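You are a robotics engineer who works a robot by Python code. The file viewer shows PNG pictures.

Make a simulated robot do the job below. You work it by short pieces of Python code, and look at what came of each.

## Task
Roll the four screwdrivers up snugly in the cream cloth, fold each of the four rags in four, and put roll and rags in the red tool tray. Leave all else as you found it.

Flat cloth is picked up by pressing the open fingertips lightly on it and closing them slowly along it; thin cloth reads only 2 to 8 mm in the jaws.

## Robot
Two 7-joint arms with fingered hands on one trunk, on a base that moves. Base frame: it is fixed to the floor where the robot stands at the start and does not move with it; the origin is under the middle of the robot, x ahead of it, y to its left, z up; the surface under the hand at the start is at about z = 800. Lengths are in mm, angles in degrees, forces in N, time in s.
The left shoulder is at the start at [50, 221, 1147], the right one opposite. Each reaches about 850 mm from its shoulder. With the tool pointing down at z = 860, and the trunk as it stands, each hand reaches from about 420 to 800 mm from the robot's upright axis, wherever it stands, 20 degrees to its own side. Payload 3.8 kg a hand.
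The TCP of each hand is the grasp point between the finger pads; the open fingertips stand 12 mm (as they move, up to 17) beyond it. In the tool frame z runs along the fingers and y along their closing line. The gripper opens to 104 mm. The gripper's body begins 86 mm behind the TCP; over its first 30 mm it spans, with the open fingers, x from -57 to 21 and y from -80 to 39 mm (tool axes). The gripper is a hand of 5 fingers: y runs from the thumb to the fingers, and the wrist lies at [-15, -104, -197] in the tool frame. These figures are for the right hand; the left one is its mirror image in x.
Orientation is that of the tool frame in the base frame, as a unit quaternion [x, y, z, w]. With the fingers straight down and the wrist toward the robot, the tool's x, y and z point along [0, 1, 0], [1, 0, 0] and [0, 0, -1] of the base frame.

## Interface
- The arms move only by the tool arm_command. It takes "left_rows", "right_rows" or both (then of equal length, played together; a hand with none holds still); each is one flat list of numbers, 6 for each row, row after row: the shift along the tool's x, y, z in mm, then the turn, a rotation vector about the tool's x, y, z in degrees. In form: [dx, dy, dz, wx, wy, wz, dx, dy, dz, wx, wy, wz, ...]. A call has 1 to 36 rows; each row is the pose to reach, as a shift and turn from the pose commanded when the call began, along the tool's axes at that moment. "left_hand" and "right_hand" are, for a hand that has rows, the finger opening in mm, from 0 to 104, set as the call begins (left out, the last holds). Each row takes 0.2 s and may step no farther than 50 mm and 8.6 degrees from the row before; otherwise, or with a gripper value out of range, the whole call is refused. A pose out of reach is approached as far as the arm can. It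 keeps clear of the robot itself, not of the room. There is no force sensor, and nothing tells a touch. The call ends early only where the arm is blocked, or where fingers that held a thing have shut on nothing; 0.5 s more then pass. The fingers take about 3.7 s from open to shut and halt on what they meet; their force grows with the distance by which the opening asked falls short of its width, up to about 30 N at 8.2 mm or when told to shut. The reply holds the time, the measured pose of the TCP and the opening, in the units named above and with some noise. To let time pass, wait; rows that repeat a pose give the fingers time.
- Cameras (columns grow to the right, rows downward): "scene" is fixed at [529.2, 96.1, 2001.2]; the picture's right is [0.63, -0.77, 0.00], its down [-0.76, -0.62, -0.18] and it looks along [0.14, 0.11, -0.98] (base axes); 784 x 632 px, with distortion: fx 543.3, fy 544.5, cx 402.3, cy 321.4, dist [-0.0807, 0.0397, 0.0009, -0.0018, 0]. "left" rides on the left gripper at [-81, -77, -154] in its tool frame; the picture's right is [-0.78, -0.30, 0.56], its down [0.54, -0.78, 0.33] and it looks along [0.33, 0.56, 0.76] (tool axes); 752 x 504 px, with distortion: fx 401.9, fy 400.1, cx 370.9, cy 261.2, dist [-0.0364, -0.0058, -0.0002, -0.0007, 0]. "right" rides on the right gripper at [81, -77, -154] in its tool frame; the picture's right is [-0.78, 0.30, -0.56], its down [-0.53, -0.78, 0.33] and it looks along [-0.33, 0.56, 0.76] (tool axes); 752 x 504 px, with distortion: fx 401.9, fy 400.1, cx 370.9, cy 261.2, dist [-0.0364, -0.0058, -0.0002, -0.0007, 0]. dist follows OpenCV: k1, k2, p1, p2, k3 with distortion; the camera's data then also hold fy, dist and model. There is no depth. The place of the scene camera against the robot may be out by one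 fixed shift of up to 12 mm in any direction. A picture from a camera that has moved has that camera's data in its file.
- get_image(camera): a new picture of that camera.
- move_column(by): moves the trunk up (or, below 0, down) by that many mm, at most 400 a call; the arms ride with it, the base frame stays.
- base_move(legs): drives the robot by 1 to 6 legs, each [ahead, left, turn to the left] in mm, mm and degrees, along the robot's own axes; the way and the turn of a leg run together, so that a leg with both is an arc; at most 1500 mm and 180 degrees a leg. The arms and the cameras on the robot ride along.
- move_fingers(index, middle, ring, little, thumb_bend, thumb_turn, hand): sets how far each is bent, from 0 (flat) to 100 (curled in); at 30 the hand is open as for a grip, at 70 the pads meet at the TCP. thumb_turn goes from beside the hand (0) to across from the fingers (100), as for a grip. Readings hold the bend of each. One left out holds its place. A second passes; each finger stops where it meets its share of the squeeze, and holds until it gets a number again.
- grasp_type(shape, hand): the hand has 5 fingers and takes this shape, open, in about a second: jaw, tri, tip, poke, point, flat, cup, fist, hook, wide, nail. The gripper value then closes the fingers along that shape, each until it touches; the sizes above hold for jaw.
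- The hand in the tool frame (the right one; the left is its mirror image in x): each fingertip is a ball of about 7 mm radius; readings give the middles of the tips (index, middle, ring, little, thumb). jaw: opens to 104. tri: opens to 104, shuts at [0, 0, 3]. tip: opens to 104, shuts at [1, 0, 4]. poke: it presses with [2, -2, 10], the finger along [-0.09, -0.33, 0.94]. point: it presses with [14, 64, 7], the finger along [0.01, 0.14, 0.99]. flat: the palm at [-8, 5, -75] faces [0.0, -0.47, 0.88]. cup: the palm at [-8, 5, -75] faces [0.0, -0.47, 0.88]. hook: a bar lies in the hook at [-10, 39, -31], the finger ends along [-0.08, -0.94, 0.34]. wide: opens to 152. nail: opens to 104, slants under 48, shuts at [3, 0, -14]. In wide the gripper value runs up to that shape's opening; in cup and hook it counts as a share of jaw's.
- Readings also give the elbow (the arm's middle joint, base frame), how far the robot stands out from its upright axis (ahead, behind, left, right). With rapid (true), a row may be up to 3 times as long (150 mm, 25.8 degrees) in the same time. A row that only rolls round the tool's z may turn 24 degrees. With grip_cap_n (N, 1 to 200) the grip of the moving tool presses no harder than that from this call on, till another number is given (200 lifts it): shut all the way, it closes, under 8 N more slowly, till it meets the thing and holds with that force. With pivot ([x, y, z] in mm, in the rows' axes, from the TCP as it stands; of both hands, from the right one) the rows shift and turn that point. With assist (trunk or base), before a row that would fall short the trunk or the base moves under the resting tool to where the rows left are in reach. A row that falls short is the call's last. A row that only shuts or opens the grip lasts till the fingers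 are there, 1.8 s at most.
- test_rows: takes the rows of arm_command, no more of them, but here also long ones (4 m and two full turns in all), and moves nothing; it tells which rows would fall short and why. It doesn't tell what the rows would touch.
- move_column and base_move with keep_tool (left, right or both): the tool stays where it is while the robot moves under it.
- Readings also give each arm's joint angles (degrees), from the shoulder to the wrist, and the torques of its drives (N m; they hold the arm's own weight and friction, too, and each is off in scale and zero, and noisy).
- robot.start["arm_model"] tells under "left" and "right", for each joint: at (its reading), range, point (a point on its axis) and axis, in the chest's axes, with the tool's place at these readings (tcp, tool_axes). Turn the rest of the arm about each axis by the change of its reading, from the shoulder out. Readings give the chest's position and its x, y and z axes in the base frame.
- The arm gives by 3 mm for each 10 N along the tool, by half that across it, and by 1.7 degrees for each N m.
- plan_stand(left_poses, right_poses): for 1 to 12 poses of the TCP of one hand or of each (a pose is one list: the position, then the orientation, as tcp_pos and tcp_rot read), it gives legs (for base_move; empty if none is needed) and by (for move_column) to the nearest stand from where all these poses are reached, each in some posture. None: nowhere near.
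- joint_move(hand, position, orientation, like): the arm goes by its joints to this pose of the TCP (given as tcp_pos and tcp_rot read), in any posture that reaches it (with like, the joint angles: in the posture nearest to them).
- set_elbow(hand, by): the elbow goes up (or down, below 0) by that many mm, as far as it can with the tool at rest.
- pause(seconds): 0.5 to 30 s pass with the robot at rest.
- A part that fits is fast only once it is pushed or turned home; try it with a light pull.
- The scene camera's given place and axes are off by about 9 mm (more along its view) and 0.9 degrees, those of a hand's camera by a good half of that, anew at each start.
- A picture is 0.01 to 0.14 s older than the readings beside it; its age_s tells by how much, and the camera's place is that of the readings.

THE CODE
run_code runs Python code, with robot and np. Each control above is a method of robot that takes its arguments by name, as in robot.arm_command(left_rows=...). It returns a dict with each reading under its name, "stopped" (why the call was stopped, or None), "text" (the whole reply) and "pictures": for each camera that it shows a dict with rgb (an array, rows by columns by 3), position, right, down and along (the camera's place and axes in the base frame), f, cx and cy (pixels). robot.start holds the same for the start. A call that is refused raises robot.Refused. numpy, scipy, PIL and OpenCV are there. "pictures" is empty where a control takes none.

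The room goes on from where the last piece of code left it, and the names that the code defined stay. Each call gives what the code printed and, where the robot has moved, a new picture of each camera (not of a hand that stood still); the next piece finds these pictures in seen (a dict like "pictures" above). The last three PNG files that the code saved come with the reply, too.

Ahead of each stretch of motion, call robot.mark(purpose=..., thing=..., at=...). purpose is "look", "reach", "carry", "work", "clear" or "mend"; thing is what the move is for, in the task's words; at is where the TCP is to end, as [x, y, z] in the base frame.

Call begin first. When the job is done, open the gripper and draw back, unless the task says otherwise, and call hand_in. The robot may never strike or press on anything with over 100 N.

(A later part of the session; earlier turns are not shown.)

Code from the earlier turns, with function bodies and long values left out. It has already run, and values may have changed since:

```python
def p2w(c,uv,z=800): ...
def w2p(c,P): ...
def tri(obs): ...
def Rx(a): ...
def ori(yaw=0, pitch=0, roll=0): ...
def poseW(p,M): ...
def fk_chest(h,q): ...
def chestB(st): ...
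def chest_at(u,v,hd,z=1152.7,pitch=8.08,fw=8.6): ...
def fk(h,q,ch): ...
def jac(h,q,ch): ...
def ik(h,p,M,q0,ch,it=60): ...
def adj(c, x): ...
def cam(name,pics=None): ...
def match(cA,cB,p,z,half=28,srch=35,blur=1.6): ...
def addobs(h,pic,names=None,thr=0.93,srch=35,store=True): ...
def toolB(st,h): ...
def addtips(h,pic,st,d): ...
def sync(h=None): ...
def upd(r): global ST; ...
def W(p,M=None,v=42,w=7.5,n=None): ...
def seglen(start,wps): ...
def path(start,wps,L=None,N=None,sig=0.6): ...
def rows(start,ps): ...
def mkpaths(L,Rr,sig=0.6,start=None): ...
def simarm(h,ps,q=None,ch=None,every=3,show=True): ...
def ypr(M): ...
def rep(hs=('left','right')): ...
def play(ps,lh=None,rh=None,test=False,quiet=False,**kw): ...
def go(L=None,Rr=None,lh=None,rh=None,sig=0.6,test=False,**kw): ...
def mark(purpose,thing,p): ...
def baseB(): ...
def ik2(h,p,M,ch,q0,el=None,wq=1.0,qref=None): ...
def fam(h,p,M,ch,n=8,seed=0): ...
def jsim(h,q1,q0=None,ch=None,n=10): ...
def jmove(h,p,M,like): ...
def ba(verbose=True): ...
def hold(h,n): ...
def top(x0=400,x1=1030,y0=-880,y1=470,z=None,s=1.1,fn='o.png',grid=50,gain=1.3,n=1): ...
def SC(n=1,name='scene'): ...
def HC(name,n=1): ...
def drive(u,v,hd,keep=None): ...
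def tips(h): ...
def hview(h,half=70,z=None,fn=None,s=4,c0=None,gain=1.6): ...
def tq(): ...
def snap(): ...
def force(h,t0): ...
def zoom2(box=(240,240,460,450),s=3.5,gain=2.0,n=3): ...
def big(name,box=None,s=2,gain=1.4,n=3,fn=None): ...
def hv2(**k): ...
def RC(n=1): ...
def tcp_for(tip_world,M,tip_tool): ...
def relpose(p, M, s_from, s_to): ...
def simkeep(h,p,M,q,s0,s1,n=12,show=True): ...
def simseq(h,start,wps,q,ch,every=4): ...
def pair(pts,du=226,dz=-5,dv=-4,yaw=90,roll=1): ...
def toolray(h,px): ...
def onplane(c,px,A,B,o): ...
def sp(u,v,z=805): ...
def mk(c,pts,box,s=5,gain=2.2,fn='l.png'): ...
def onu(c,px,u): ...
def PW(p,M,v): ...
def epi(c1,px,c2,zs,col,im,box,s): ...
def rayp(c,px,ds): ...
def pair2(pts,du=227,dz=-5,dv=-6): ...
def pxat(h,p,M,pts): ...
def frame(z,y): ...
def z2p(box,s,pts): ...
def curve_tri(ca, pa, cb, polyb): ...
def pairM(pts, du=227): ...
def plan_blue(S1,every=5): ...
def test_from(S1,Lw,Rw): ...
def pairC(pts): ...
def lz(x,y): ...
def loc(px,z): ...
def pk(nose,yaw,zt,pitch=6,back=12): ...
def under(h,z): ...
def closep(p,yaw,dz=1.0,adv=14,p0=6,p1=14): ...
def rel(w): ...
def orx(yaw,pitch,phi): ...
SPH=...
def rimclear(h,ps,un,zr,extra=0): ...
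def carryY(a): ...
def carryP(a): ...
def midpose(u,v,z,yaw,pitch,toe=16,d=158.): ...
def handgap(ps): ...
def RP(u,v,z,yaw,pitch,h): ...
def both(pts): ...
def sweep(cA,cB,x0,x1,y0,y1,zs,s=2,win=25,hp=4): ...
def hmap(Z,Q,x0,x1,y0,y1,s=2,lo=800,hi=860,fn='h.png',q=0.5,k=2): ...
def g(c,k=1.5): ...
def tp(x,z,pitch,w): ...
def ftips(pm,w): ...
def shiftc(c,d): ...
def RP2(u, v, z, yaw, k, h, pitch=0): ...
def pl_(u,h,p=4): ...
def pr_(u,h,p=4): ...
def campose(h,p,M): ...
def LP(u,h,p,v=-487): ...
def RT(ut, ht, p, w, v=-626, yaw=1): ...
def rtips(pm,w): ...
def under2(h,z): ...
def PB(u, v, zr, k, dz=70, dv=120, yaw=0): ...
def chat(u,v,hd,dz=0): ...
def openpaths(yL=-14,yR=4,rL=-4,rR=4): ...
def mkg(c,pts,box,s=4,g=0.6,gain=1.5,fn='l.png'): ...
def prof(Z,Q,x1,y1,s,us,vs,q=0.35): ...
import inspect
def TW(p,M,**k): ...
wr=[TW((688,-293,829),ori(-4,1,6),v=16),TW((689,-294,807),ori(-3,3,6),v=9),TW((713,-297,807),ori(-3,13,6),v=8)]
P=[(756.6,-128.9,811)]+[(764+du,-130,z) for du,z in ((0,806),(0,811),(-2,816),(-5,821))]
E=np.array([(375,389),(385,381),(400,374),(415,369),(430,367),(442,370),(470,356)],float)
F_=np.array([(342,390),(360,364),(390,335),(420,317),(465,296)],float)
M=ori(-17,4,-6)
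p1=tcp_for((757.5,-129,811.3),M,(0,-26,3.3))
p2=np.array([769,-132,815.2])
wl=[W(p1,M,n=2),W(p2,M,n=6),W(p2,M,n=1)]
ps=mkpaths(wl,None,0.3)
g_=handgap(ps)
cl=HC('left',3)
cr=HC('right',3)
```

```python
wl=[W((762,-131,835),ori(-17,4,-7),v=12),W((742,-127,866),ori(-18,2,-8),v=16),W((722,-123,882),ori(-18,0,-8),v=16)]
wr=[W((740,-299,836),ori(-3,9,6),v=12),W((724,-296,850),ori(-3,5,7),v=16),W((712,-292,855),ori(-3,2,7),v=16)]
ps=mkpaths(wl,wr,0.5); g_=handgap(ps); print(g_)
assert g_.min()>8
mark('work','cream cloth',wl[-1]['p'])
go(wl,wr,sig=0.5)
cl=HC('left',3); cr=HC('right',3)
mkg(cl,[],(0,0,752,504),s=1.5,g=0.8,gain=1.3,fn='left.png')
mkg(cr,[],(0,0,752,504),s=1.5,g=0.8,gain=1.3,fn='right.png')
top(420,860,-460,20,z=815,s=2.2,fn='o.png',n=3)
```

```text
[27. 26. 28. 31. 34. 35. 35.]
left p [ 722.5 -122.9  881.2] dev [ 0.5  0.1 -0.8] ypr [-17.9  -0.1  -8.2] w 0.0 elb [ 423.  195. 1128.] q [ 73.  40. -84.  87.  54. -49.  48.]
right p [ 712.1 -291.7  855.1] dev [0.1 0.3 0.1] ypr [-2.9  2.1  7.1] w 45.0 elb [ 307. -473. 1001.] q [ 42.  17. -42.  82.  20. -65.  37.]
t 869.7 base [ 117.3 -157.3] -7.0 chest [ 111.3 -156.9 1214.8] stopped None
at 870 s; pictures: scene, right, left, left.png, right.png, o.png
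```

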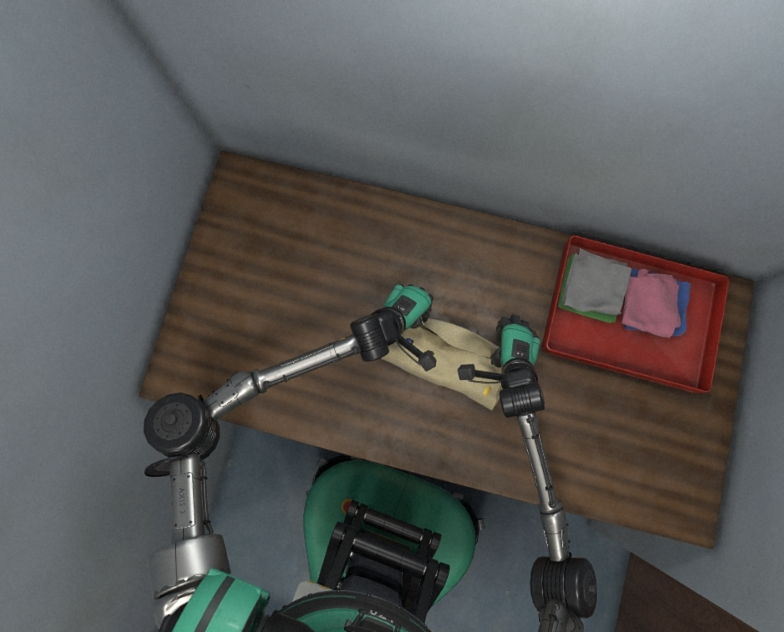

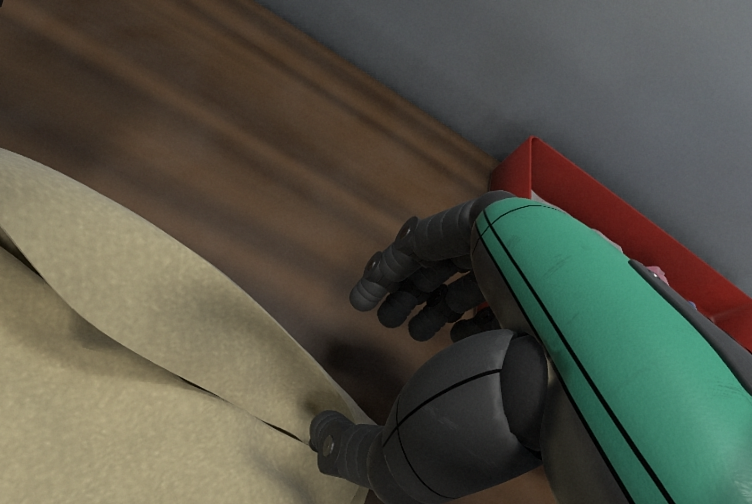

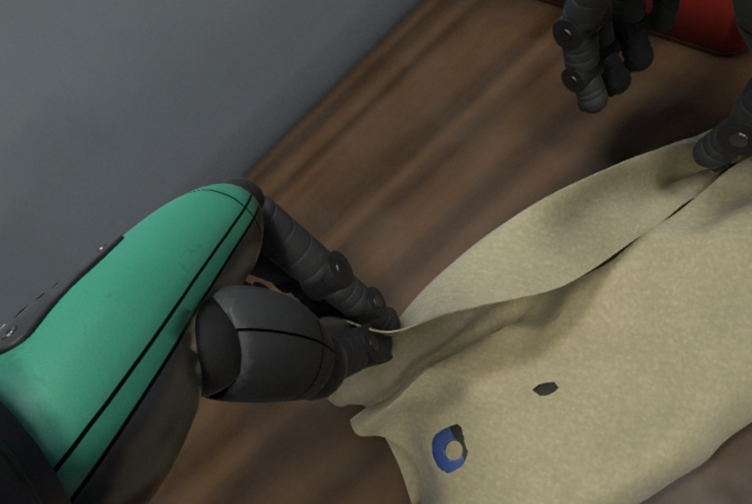

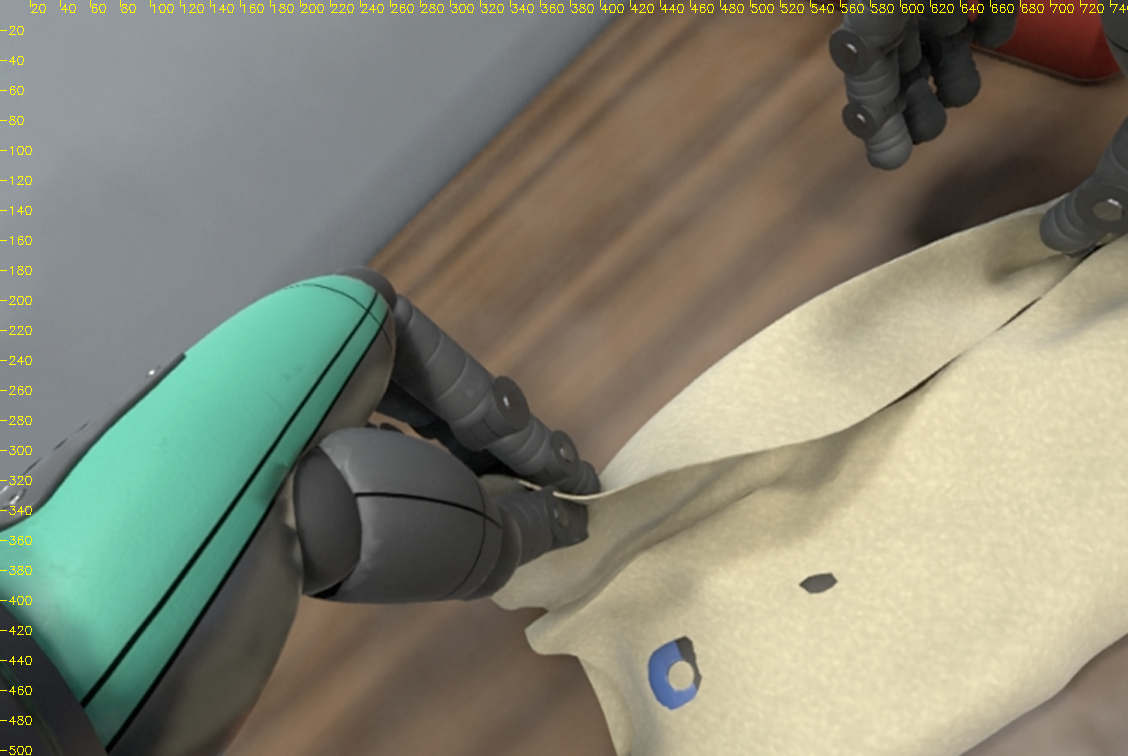

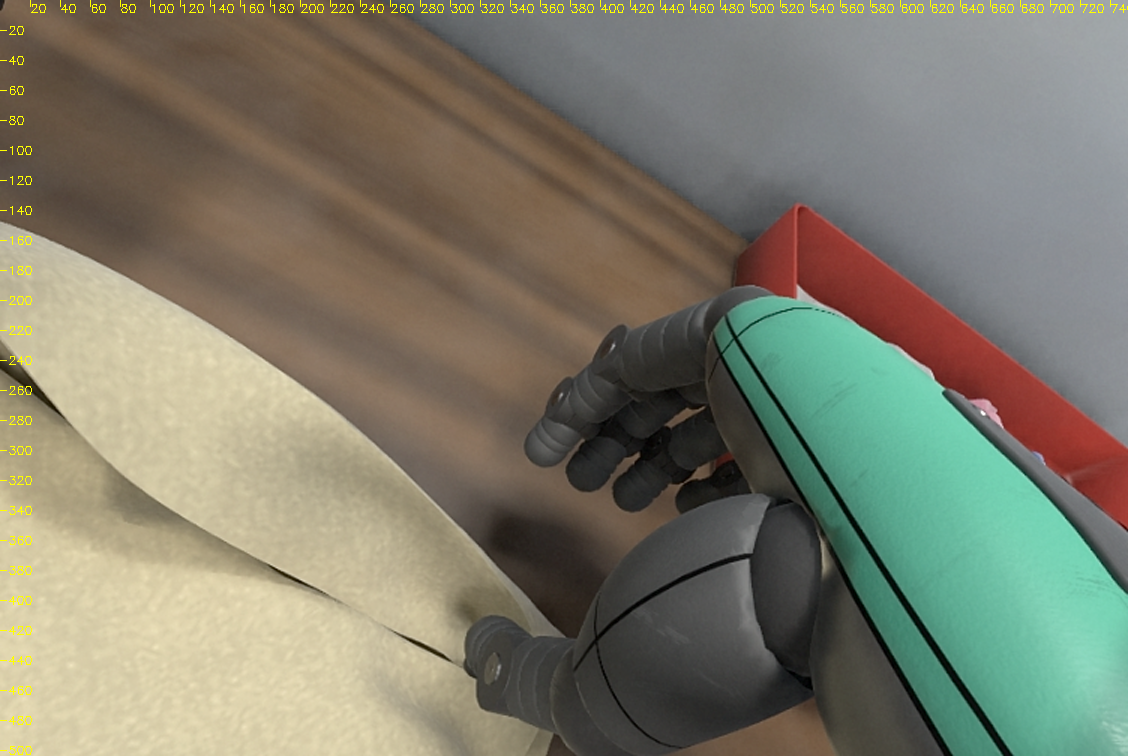

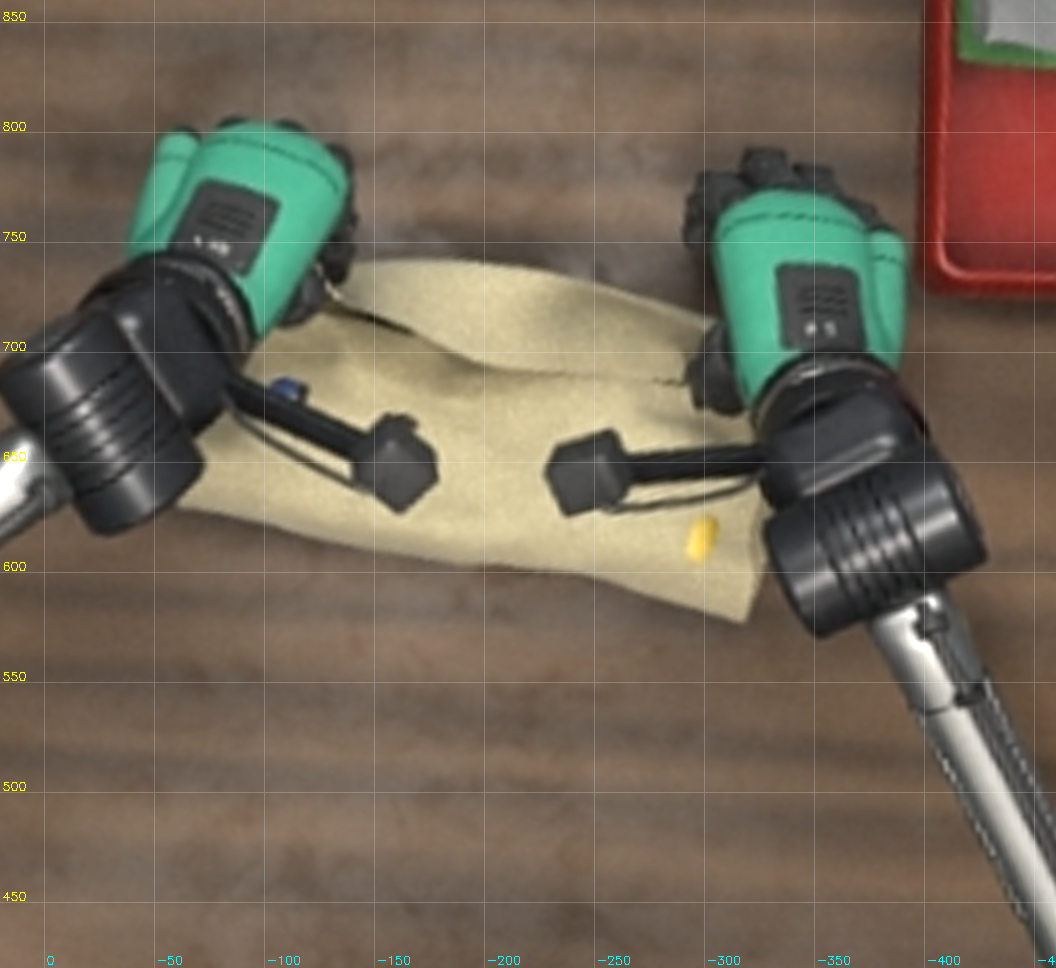

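```python
mkg(cl,[],(600,80,752,240),s=6,g=0.7,gain=1.6,fn='left.png')
mkg(cr,[],(220,320,420,504),s=5,g=0.7,gain=1.7,fn='right.png')
crs=shiftc(cr,(2,-2,5))
print(tips('right').round(1))
pl=np.array([(560,288),(600,266),(635,241),(670,217),(700,193),(730,168),(750,158)],float)
pr=np.array([(40,275),(70,308),(100,331),(180,376),(220,398),(262,421),(308,444)],float)
print(curve_tri(crs,pr,cl,pl).round(1))
sc=cam('scene',{'scene':SC(3)})
E=w2p(sc,np.array([(725,-133,815),(708,-168,815),(694,-195,815),(690,-215,815),(688,-255,815),(685,-292,815)],float))
print(curve_tri(cr,pr,shiftc(sc,(-4,3,-5)),E).round(1))
```

```text
[[ 742.4 -286.8  853.2]
 [ 741.8 -303.8  850.9]
 [ 741.9 -321.1  852. ]
 [ 742.6 -337.4  863.2]
 [ 681.1 -289.8  850.8]]
[[ 677.2 -189.1  899.6]
 [ 680.5 -193.8  879.1]
 [ 680.5 -202.6  870.1]
 [ 682.1 -230.7  846.1]
 [ 681.4 -248.6  838.7]
 [ 680.5 -270.   829.8]
 [ 678.4 -293.9  828.4]]
[[ 675.2 -190.8  905. ]
 [ 681.6 -189.4  865.5]
 [ 697.6 -184.9  787.6]
 [ 681.1 -228.7  836.7]
 [ 683.7 -248.6  813. ]
 [ 685.1 -275.   790.7]
 [ 674.5 -284.9  843.9]]
at 870 s; pictures: left.png, right.png
```

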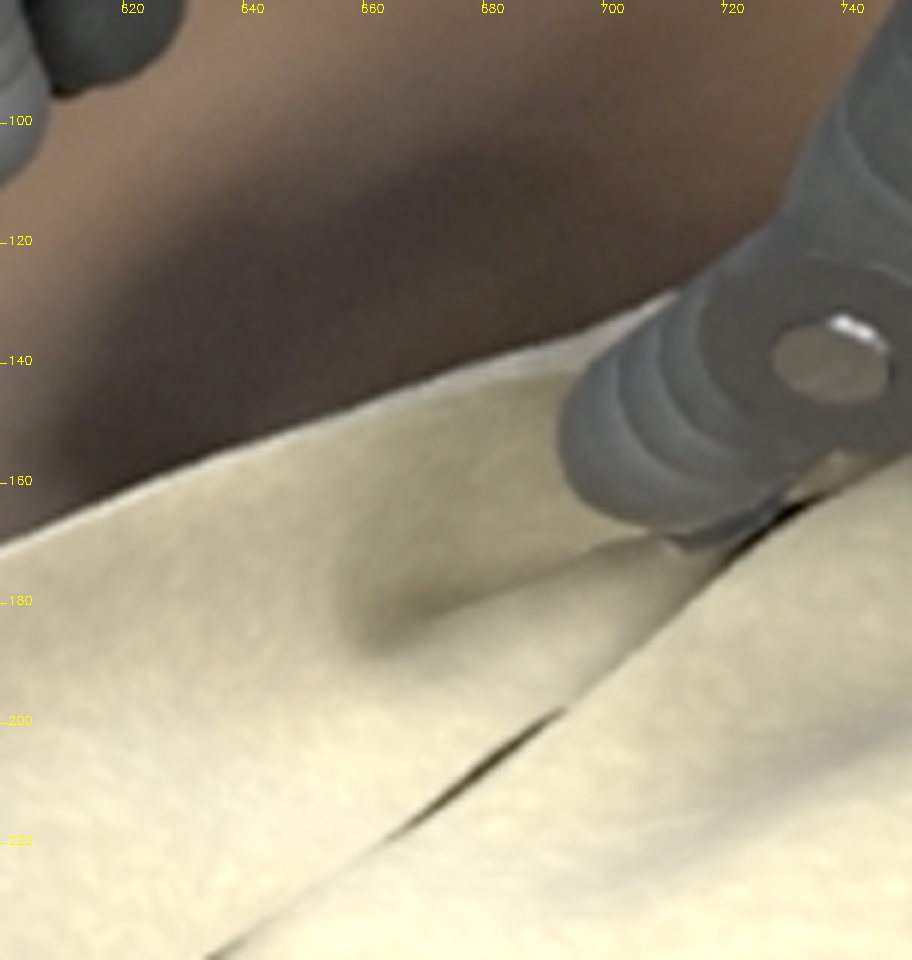

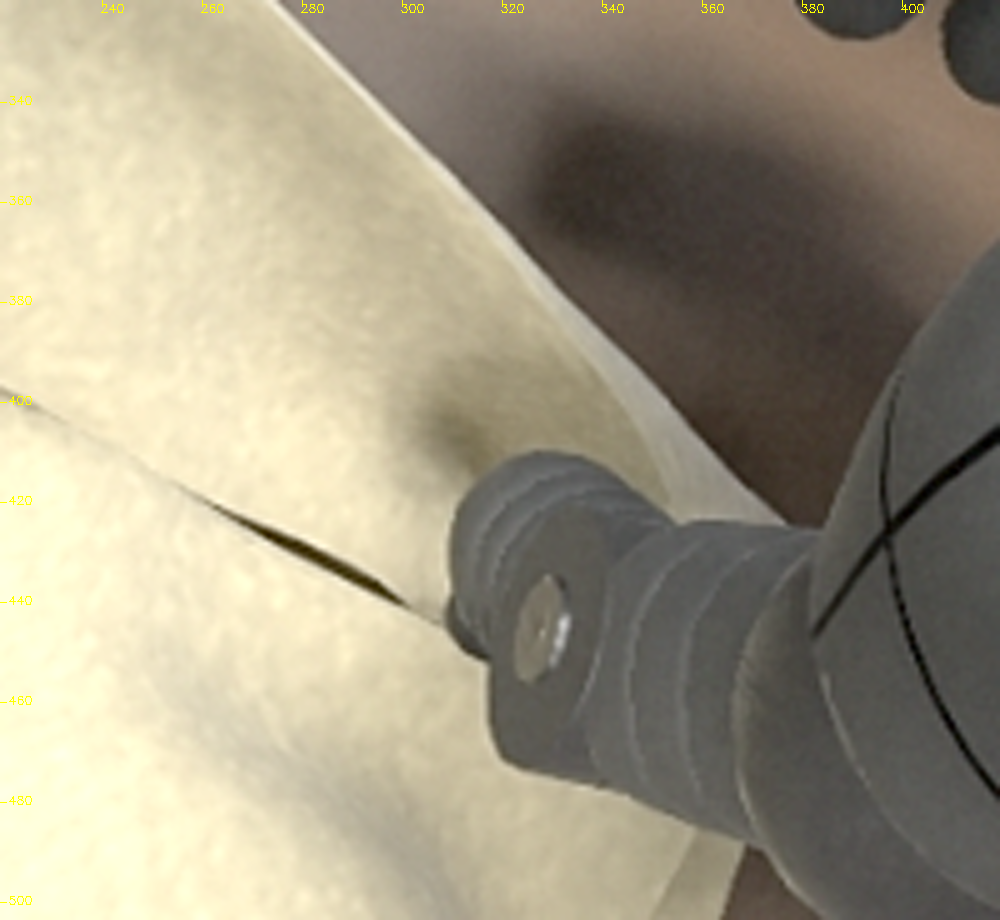

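```python
sil_r=np.array([(180,240),(230,281),(275,320),(300,344),(320,366),(340,387),(360,409),(376,423)],float)
sil_l=np.array([(460,262),(510,222),(560,190),(600,171),(640,154),(680,139),(712,128)],float)
print(curve_tri(crs,sil_r,cl,sil_l).round(1))
for z in (805,820,835,845): print(z,p2w(cr,sil_r,z).round().tolist())
for z in (810,825,840,850): print(z,p2w(cl,sil_l,z).round().tolist())
print(tri([(cl,(660,185)),(crs,(309,405))]))
print('blue',p2w(cl,(449,448),835).round())
mkg(sc,[],(420,300,540,390),s=9,g=0.9,gain=1.3,fn='o.png')
```

```text
[[ 774.8 -190.9  771.1]
 [ 721.5 -230.6  858.2]
 [ 716.5 -254.9  852.4]
 [ 713.4 -270.3  846.6]
 [ 707.8 -282.6  846.2]
 [ 704.5 -296.9  840.1]
 [ 700.4 -312.3  833.7]
 [ 701.1 -329.5  819.3]]
805 [[752.0, -195.0, 805.0], [743.0, -228.0, 805.0], [733.0, -259.0, 805.0], [726.0, -277.0, 805.0], [719.0, -291.0, 805.0], [713.0, -306.0, 805.0], [706.0, -321.0, 805.0], [702.0, -332.0, 805.0]]
820 [[744.0, -198.0, 820.0], [736.0, -228.0, 820.0], [726.0, -257.0, 820.0], [720.0, -273.0, 820.0], [714.0, -287.0, 820.0], [708.0, -300.0, 820.0], [701.0, -314.0, 820.0], [697.0, -325.0, 820.0]]
835 [[736.0, -200.0, 835.0], [728.0, -228.0, 835.0], [720.0, -255.0, 835.0], [714.0, -270.0, 835.0], [708.0, -282.0, 835.0], [703.0, -295.0, 835.0], [696.0, -308.0, 835.0], [693.0, -317.0, 835.0]]
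845 [[731.0, -202.0, 845.0], [723.0, -229.0, 845.0], [716.0, -253.0, 845.0], [710.0, -268.0, 845.0], [704.0, -279.0, 845.0], [699.0, -291.0, 845.0], [693.0, -303.0, 845.0], [690.0, -312.0, 845.0]]
810 [[755.0, -184.0, 810.0], [750.0, -225.0, 810.0], [742.0, -259.0, 810.0], [733.0, -283.0, 810.0], [722.0, -304.0, 810.0], [712.0, -324.0, 810.0], [703.0, -338.0, 810.0]]
825 [[747.0, -182.0, 825.0], [743.0, -220.0, 825.0], [735.0, -253.0, 825.0], [726.0, -274.0, 825.0], [717.0, -294.0, 825.0], [707.0, -313.0, 825.0], [699.0, -326.0, 825.0]]
840 [[739.0, -180.0, 840.0], [735.0, -215.0, 840.0], [728.0, -246.0, 840.0], [720.0, -266.0, 840.0], [711.0, -285.0, 840.0], [702.0, -302.0, 840.0], [694.0, -315.0, 840.0]]
850 [[734.0, -179.0, 850.0], [730.0, -212.0, 850.0], [724.0, -241.0, 850.0], [716.0, -261.0, 850.0], [707.0, -278.0, 850.0], [698.0, -295.0, 850.0], [691.0, -307.0, 850.0]]
(array([ 702.2, -296.1,  803.5]), [array([1.3, 0.8]), array([ 0.5, -1.5])])
blue [ 673. -110.  835.]
at 870 s; pictures: o.png
```

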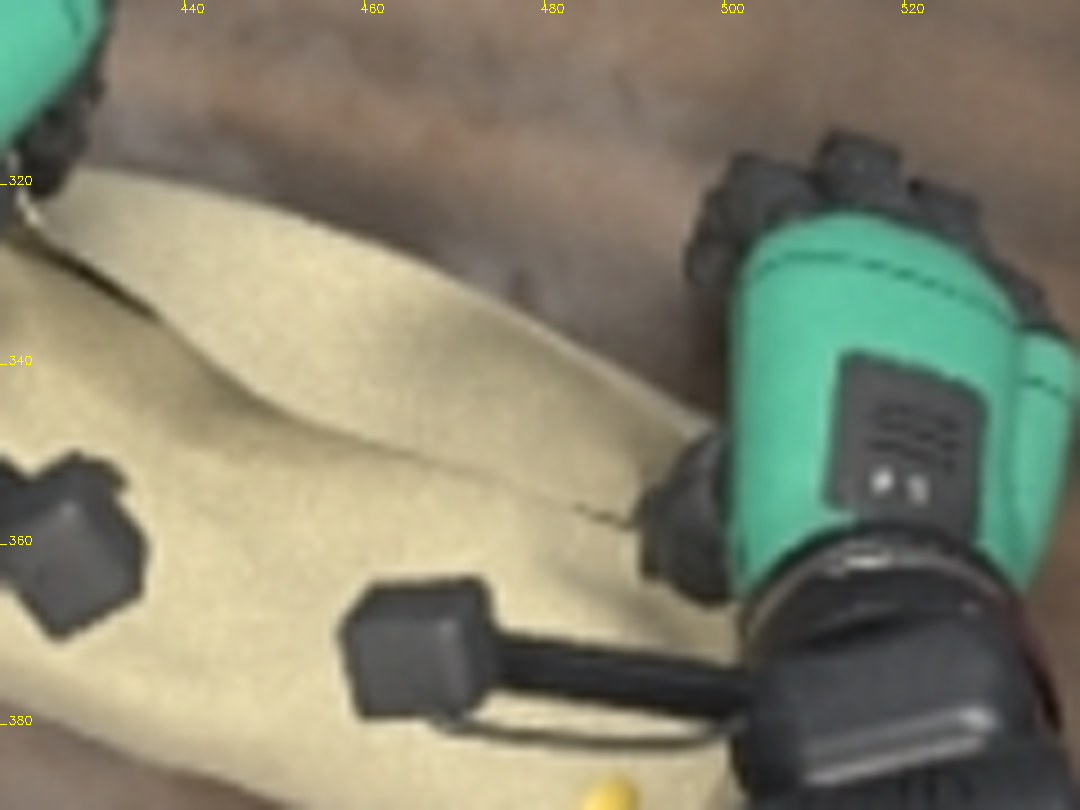

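```python
cr_a=cr; cl_a=cl
wr=[W((696,-292,856),ori(-3,2,7),v=8)]
ps=mkpaths(None,wr,0.3); g_=handgap(ps); print(g_)
mark('reach','cream cloth',wr[-1]['p'])
go(None,wr,sig=0.3)
cl=HC('left',3); cr=HC('right',3)
mkg(cl,[],(560,80,752,280),s=5,g=0.7,gain=1.6,fn='left.png')
mkg(cr,[],(120,240,420,504),s=3.6,g=0.7,gain=1.7,fn='right.png')
```

```text
[35. 36. 36.]
right p [ 696.3 -291.3  855.8] dev [ 0.3  0.7 -0.2] ypr [-2.9  2.2  7.2] w 45.0 elb [ 296. -480.  996.] q [ 40.  19. -41.  87.  19. -67.  38.]
t 870.8 base [ 117.3 -157.3] -7.0 chest [ 111.4 -157.  1214.9] stopped None
at 871 s; pictures: scene, right, left.png, right.png
```

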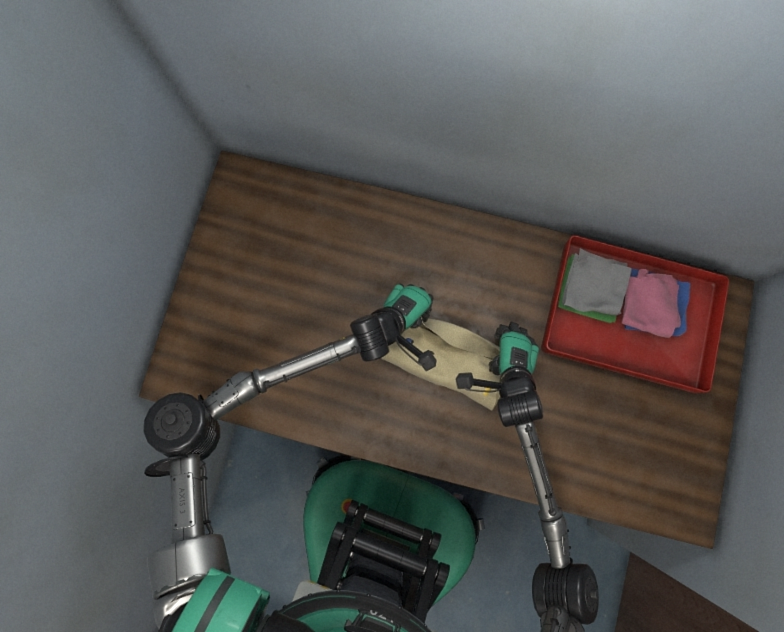

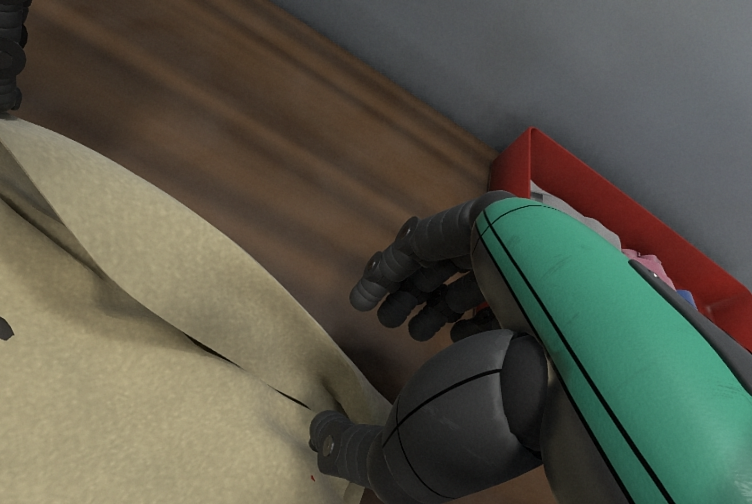

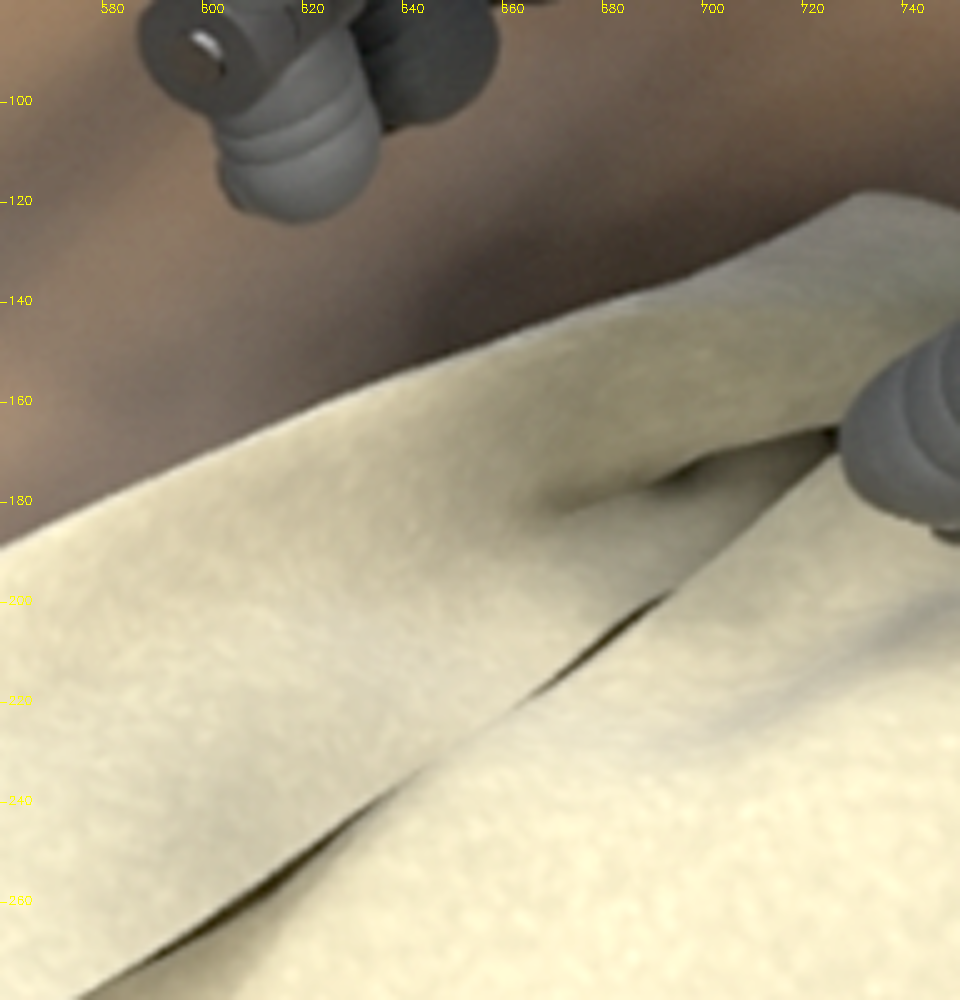

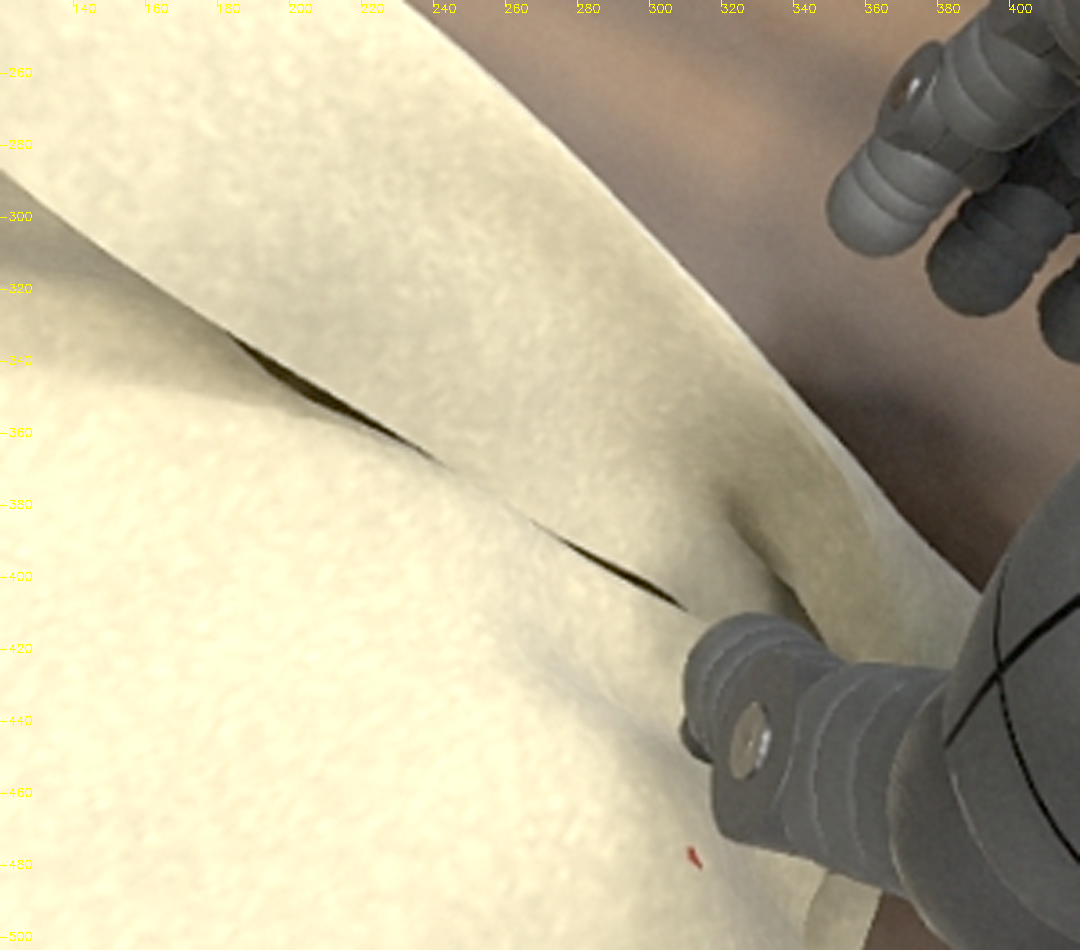

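```python
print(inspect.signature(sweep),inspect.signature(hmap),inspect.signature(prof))
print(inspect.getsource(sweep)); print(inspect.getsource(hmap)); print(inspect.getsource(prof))
e0=np.array([(40,275),(70,308),(100,331),(180,376),(220,398),(262,421),(300,441),(308,446)],float)
e1=np.array([(120,287),(150,310),(183,332),(210,350),(240,366),(275,389),(310,409)],float)
print(curve_tri(cr,e1,cr_a,e0).round(1))
s1=np.array([(232,240),(260,264),(300,304),(340,349),(370,384),(392,404)],float)
print(curve_tri(cr,s1,cr_a,sil_r).round(1))
```

```text
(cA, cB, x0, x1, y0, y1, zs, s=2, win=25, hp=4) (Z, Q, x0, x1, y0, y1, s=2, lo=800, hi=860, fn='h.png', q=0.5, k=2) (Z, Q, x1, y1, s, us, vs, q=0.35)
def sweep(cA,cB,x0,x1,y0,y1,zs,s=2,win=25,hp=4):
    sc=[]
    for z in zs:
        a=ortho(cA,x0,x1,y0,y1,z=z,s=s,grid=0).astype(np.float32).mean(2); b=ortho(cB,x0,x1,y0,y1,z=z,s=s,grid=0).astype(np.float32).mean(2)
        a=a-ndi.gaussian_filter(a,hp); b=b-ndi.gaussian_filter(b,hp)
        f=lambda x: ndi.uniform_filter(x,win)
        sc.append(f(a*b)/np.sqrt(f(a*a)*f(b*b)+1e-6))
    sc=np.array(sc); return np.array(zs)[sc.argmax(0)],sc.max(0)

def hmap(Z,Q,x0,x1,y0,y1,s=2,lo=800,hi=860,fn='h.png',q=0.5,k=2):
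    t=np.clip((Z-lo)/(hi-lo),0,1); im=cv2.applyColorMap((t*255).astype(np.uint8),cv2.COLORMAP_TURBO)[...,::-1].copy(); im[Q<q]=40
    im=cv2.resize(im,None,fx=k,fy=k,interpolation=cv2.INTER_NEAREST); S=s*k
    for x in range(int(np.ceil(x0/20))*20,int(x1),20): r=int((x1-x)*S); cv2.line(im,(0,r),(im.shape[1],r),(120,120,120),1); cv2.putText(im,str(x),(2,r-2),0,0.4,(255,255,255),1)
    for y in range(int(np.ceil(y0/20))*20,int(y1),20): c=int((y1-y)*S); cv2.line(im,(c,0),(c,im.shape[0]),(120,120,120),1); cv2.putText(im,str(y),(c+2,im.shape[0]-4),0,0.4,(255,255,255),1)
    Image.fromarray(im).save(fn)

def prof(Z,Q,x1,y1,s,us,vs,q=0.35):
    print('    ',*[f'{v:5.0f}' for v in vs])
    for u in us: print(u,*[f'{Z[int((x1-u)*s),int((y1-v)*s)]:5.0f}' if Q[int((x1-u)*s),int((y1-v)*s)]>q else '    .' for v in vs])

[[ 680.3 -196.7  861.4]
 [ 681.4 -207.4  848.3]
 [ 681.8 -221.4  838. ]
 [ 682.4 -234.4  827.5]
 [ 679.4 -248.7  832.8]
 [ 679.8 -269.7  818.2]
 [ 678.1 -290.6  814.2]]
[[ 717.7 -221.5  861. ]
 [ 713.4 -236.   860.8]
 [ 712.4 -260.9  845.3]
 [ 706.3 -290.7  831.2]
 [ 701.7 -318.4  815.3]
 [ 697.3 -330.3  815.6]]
at 871 s; pictures: none, as the robot has not moved
```

```python
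zs=np.arange(792,880,2.)
Z,Q=sweep(cr_a,cr,620,760,-350,-170,zs,s=2,win=21,hp=3)
hmap(Z,Q,620,760,-350,-170,lo=795,hi=865,q=0.4,k=3)
prof(Z,Q,760,-170,2,range(735,625,-5),range(-190,-335,-10))
```

```text
-190  -200  -210  -220  -230  -240  -250  -260  -270  -280  -290  -300  -310  -320  -330
735   854   850   848   844   840   834     .     .     .     .     .     .     .     .   876
730   860   858   856   852   848   842   836     .     .     .     .     .     .     .     .
725   860   858   856   854   852   850   844   838   830   822     .     .     .     .     .
720   860   858   856   854   852   850   848   846   838   832   822   814   806     .     .
715   864   862   858   854   852   850   848   846   844   840   832   822   816   806   798
710   864   862   858   850   844   852   846   846   842   838   834   830   822   814   806
705   866   860   856   850   844   838   834   830   840   836   834   828   822   818   812
700   866   860   856   850   844   838   834   828   822   838   832   828   822   818   810
695   866   860   854   850   844   838   832   826   818   814   816   832   824   818   814
690   868   858   854   848   844   838   828   824   816   810   798     .     .     .     .
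685   864   860   854   846   844   830   828   820   814   812   810     .     .     .     .
680   820   858   850   844   836   830   828   820   814   812   810     .     .     .     .
675   820   822   824   824   826   826   826   820   816   812   812     .     .     .     .
670   818   820   822   824   826   828   828   826   820   816     .     .     .     .     .
665   818   820   822   824   824   826   828   828   824   820     .     .     .     .     .
660   820   820   820   822   824   826   828   828   826   824     .     .     .     .     .
655   820   820   820   822   824   826   828   830   830     .     .     .     .     .     .
650   822   822   820   822   824   826   828     .     .     .     .     .   812     .     .
645     .   824   822   822   824     .     .     .     .     .     .     .     .     .     .
640     .   824   824   822     .     .     .     .     .     .     .     .     .     .     .
635     .   824     .     .     .     .     .     .     .     .     .     .     .     .     .
630     .     .     .     .     .     .     .     .     .     .     .     .     .     .     .
at 871 s; pictures: h.png
```

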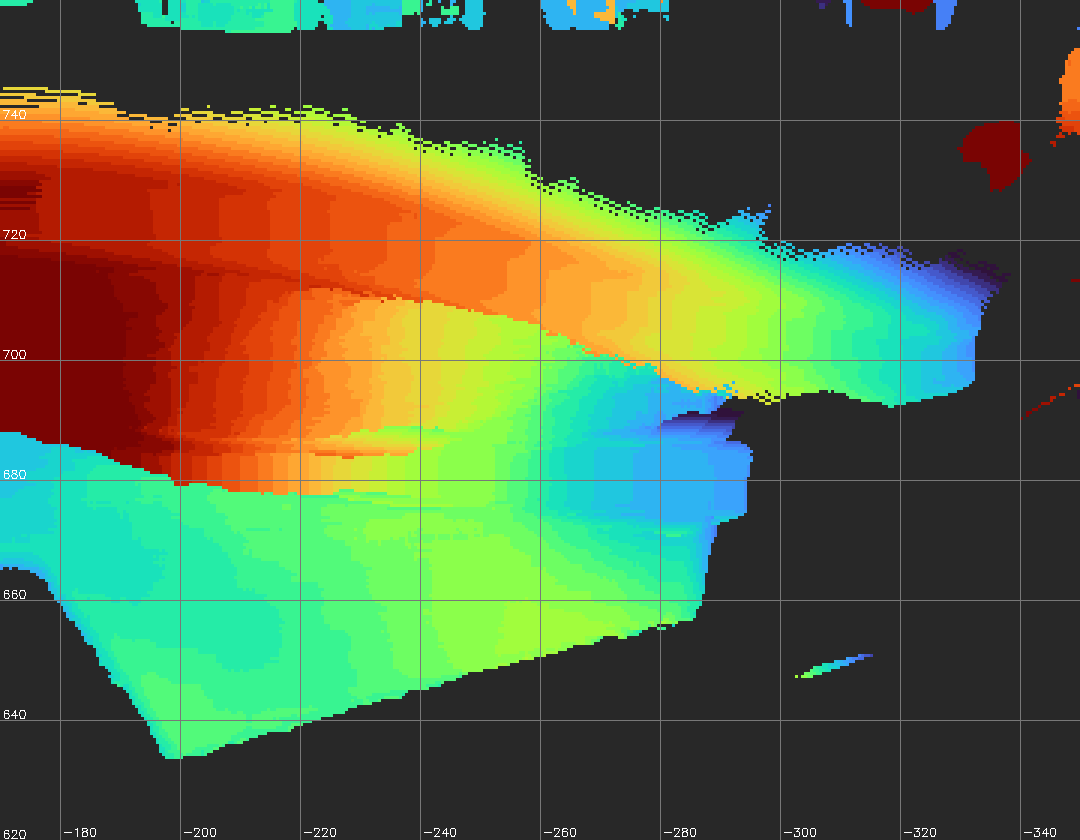

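```python
print(SPH)
th=(0,-23,3.3)
res=[]
for yl in (-18,-28):
  for rl in (-8,-16):
    for y in (0,10,20,30):
      for r_ in (7,14,20):
        Ml_=ori(yl,0,rl); M=ori(y,10,r_)
        ps={'left':[(np.array([718,-121,886.]),Ml_)]*2,'right':[(tcp_for(p,M,th),M) for p in ((672,-214,833),(698,-214,833))]}
        res.append((yl,rl,y,r_,handgap(ps).tolist()))
for x in res: print(x)
```

```text
[((0, -26, -35), 12), ((0, -40, -68), 22), ((-18, -48, -105), 34), ((-18, -70, -145), 38), ((-15, -104, -197), 48), ((81, -87, -168), 24), ((40, -90, -170), 9), ((-45, -10, -80), 16)]
(-18, -8, 0, 7, [28.0, 18.0])
(-18, -8, 0, 14, [29.0, 19.0])
(-18, -8, 0, 20, [37.0, 28.0])
(-18, -8, 10, 7, [36.0, 24.0])
(-18, -8, 10, 14, [40.0, 29.0])
(-18, -8, 10, 20, [48.0, 40.0])
(-18, -8, 20, 7, [47.0, 34.0])
(-18, -8, 20, 14, [51.0, 41.0])
(-18, -8, 20, 20, [60.0, 53.0])
(-18, -8, 30, 7, [49.0, 46.0])
(-18, -8, 30, 14, [54.0, 53.0])
(-18, -8, 30, 20, [58.0, 58.0])
(-18, -16, 0, 7, [43.0, 32.0])
(-18, -16, 0, 14, [49.0, 39.0])
(-18, -16, 0, 20, [59.0, 50.0])
(-18, -16, 10, 7, [54.0, 43.0])
(-18, -16, 10, 14, [61.0, 51.0])
(-18, -16, 10, 20, [72.0, 64.0])
(-18, -16, 20, 7, [57.0, 56.0])
(-18, -16, 20, 14, [63.0, 65.0])
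(-18, -16, 20, 20, [68.0, 71.0])
(-18, -16, 30, 7, [49.0, 52.0])
(-18, -16, 30, 14, [54.0, 58.0])
(-18, -16, 30, 20, [58.0, 62.0])
(-28, -8, 0, 7, [30.0, 22.0])
(-28, -8, 0, 14, [36.0, 28.0])
(-28, -8, 0, 20, [47.0, 39.0])
(-28, -8, 10, 7, [41.0, 31.0])
(-28, -8, 10, 14, [49.0, 40.0])
(-28, -8, 10, 20, [60.0, 53.0])
(-28, -8, 20, 7, [54.0, 44.0])
(-28, -8, 20, 14, [60.0, 54.0])
(-28, -8, 20, 20, [64.0, 60.0])
(-28, -8, 30, 7, [47.0, 41.0])
(-28, -8, 30, 14, [52.0, 47.0])
(-28, -8, 30, 20, [55.0, 51.0])
(-28, -16, 0, 7, [50.0, 40.0])
(-28, -16, 0, 14, [59.0, 50.0])
(-28, -16, 0, 20, [71.0, 63.0])
(-28, -16, 10, 7, [63.0, 52.0])
(-28, -16, 10, 14, [72.0, 63.0])
(-28, -16, 10, 20, [77.0, 74.0])
(-28, -16, 20, 7, [57.0, 54.0])
(-28, -16, 20, 14, [63.0, 60.0])
(-28, -16, 20, 20, [68.0, 65.0])
(-28, -16, 30, 7, [49.0, 46.0])
(-28, -16, 30, 14, [54.0, 51.0])
(-28, -16, 30, 20, [58.0, 56.0])
at 871 s; pictures: none, as the robot has not moved
```

```python
th=(0,-37,3.3)
Ml=ori(-20,0,-13)
wl=[W((720,-122,884),ori(-19,0,-11),n=3),W((719,-121,886),Ml,n=3),W((719,-121,886),Ml,n=1),W((719,-121,886),Ml,n=1)]
wr=[TW((655,-265,851),ori(3,16,10),v=16,w=6),TW((660,-222,840),ori(6,25,11),v=16,w=6),TW((672,-213,833),ori(6,25,11),v=9),TW((698,-214,832),ori(6,25,11),v=8)]
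ps=mkpaths(wl,wr,0.4); g_=handgap(ps); print(g_)
print(np.array([rtips(pm,60)[[0,1,3]].ravel() for pm in ps['right']]).round())
go(wl,wr,test=True,sig=0.4)
```

```text
[40. 49. 60. 70. 75. 81. 86. 80. 75. 72. 71. 70. 68.]
[[ 732. -282.  859.  732. -299.  855.  658. -286.  852.]
 [ 729. -273.  864.  730. -289.  860.  657. -278.  852.]
 [ 727. -263.  869.  729. -279.  865.  656. -271.  852.]
 [ 725. -252.  873.  728. -268.  869.  655. -262.  851.]
 [ 725. -238.  873.  728. -254.  869.  656. -249.  848.]
 [ 725. -224.  873.  728. -240.  869.  658. -235.  844.]
 [ 726. -211.  872.  730. -227.  868.  660. -224.  841.]
 [ 731. -205.  870.  735. -221.  866.  666. -218.  837.]
 [ 737. -201.  867.  741. -217.  862.  672. -214.  834.]
 [ 744. -201.  866.  748. -217.  862.  679. -214.  834.]
 [ 752. -201.  866.  756. -217.  861.  686. -214.  833.]
 [ 759. -201.  865.  763. -217.  861.  694. -214.  833.]
 [ 763. -202.  865.  767. -218.  861.  698. -214.  833.]]
left 0 [ 721.7 -122.8  882.3] q [ 73.  41. -83.  87.  54. -49.  47.] err 0.0 0.0 elb [ 422.  196. 1129.] wr [ 636.  -49. 1075.]
left 3 [ 719.9 -121.9  884.2] q [ 73.  42. -83.  87.  58. -46.  45.] err 0.1 0.0 elb [ 419.  202. 1128.] wr [ 638.  -38. 1075.]
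left 6 [ 719.  -121.   885.9] q [ 73.  43. -82.  87.  61. -45.  42.] err 0.0 0.0 elb [ 417.  205. 1128.] wr [ 641.  -30. 1075.]
left 9 [ 719. -121.  886.] q [ 73.  43. -82.  87.  61. -45.  42.] err 0.0 0.0 elb [ 417.  205. 1128.] wr [ 641.  -30. 1075.]
left 12 [ 719. -121.  886.] q [ 73.  43. -82.  87.  61. -45.  42.] err 0.0 0.0 elb [ 417.  205. 1128.] wr [ 641.  -30. 1075.]
right 0 [ 695.  -287.5  857.3] q [ 39.  20. -41.  89.  19. -65.  38.] err 0.0 0.0 elb [ 291. -482.  993.] wr [ 575. -324. 1043.]
right 3 [ 690.  -259.9  863.6] q [ 32.  22. -42.  95.  12. -51.  40.] err 0.0 0.0 elb [ 261. -491.  977.] wr [ 538. -318. 1017.]
right 6 [ 692.9 -220.6  858.3] q [ 29.  19. -44.  94.   2. -41.  42.] err 0.0 0.0 elb [ 251. -471.  963.] wr [ 525. -290.  988.]
right 9 [ 711.6 -210.6  851.3] q [ 31.  15. -44.  88.   2. -39.  42.] err 0.1 0.0 elb [ 265. -457.  966.] wr [ 543. -281.  980.]
right 12 [ 730.1 -211.3  850.6] q [ 34.  14. -45.  83.   3. -37.  41.] err 0.0 0.0 elb [ 279. -451.  973.] wr [ 561. -282.  979.]
13 rows: every row is in reach
left fingertips at the last pose, as now bent (base frame): [[707.0, 190.0, 883.0], [705.0, 207.0, 879.0], [699.0, 224.0, 879.0], [700.0, 241.0, 888.0], [698.0, 196.0, 883.0]]
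right fingertips at the last pose, as now bent (base frame): [[771.0, 140.0, 861.0], [781.0, 127.0, 858.0], [791.0, 113.0, 858.0], [798.0, 97.0, 868.0], [727.0, 107.0, 835.0]]
at 871 s; pictures: scene
```

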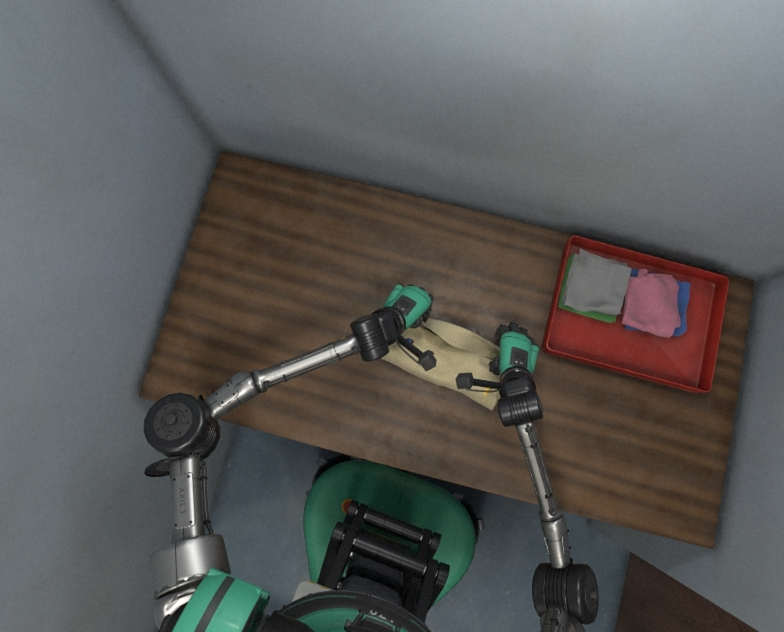

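```python
M=ori(2,25,8)
wr=[TW((655,-265,851),ori(0,16,8),v=18,w=7),TW((660,-222,840),M,v=18,w=7),TW((672,-213,833),M,v=10),TW((698,-214,832),M,v=9)]
ps=mkpaths(None,wr,0.4); g_=handgap(ps); print(g_)
assert g_.min()>15
mark('reach','cream cloth',wr[-1]['p'])
go(None,wr,rh=60,sig=0.4)
print(tips('right').round())
cl=HC('left',3); cr=HC('right',3)
mkg(cl,[],(380,80,752,400),s=2.8,g=0.7,gain=1.5,fn='left.png')
mkg(cr,[],(0,100,500,504),s=2.2,g=0.7,gain=1.6,fn='right.png')
```

```text
[37. 43. 51. 57. 64. 67. 64. 60. 56. 52. 50.]
right p [ 730.3 -212.8  850.6] dev [0.2 0.5 0. ] ypr [ 2.  24.8  7.9] w 59.2 elb [ 280. -441.  970.] q [ 34.  12. -46.  83.  -6. -43.  49.]
t 873.2 base [ 117.3 -157.3] -7.0 chest [ 111.6 -156.9 1214.4] stopped None
[[ 765. -206.  863.]
 [ 766. -222.  862.]
 [ 767. -239.  863.]
 [ 765. -255.  872.]
 [ 698. -213.  831.]]
at 873 s; pictures: scene, right, left.png, right.png
```

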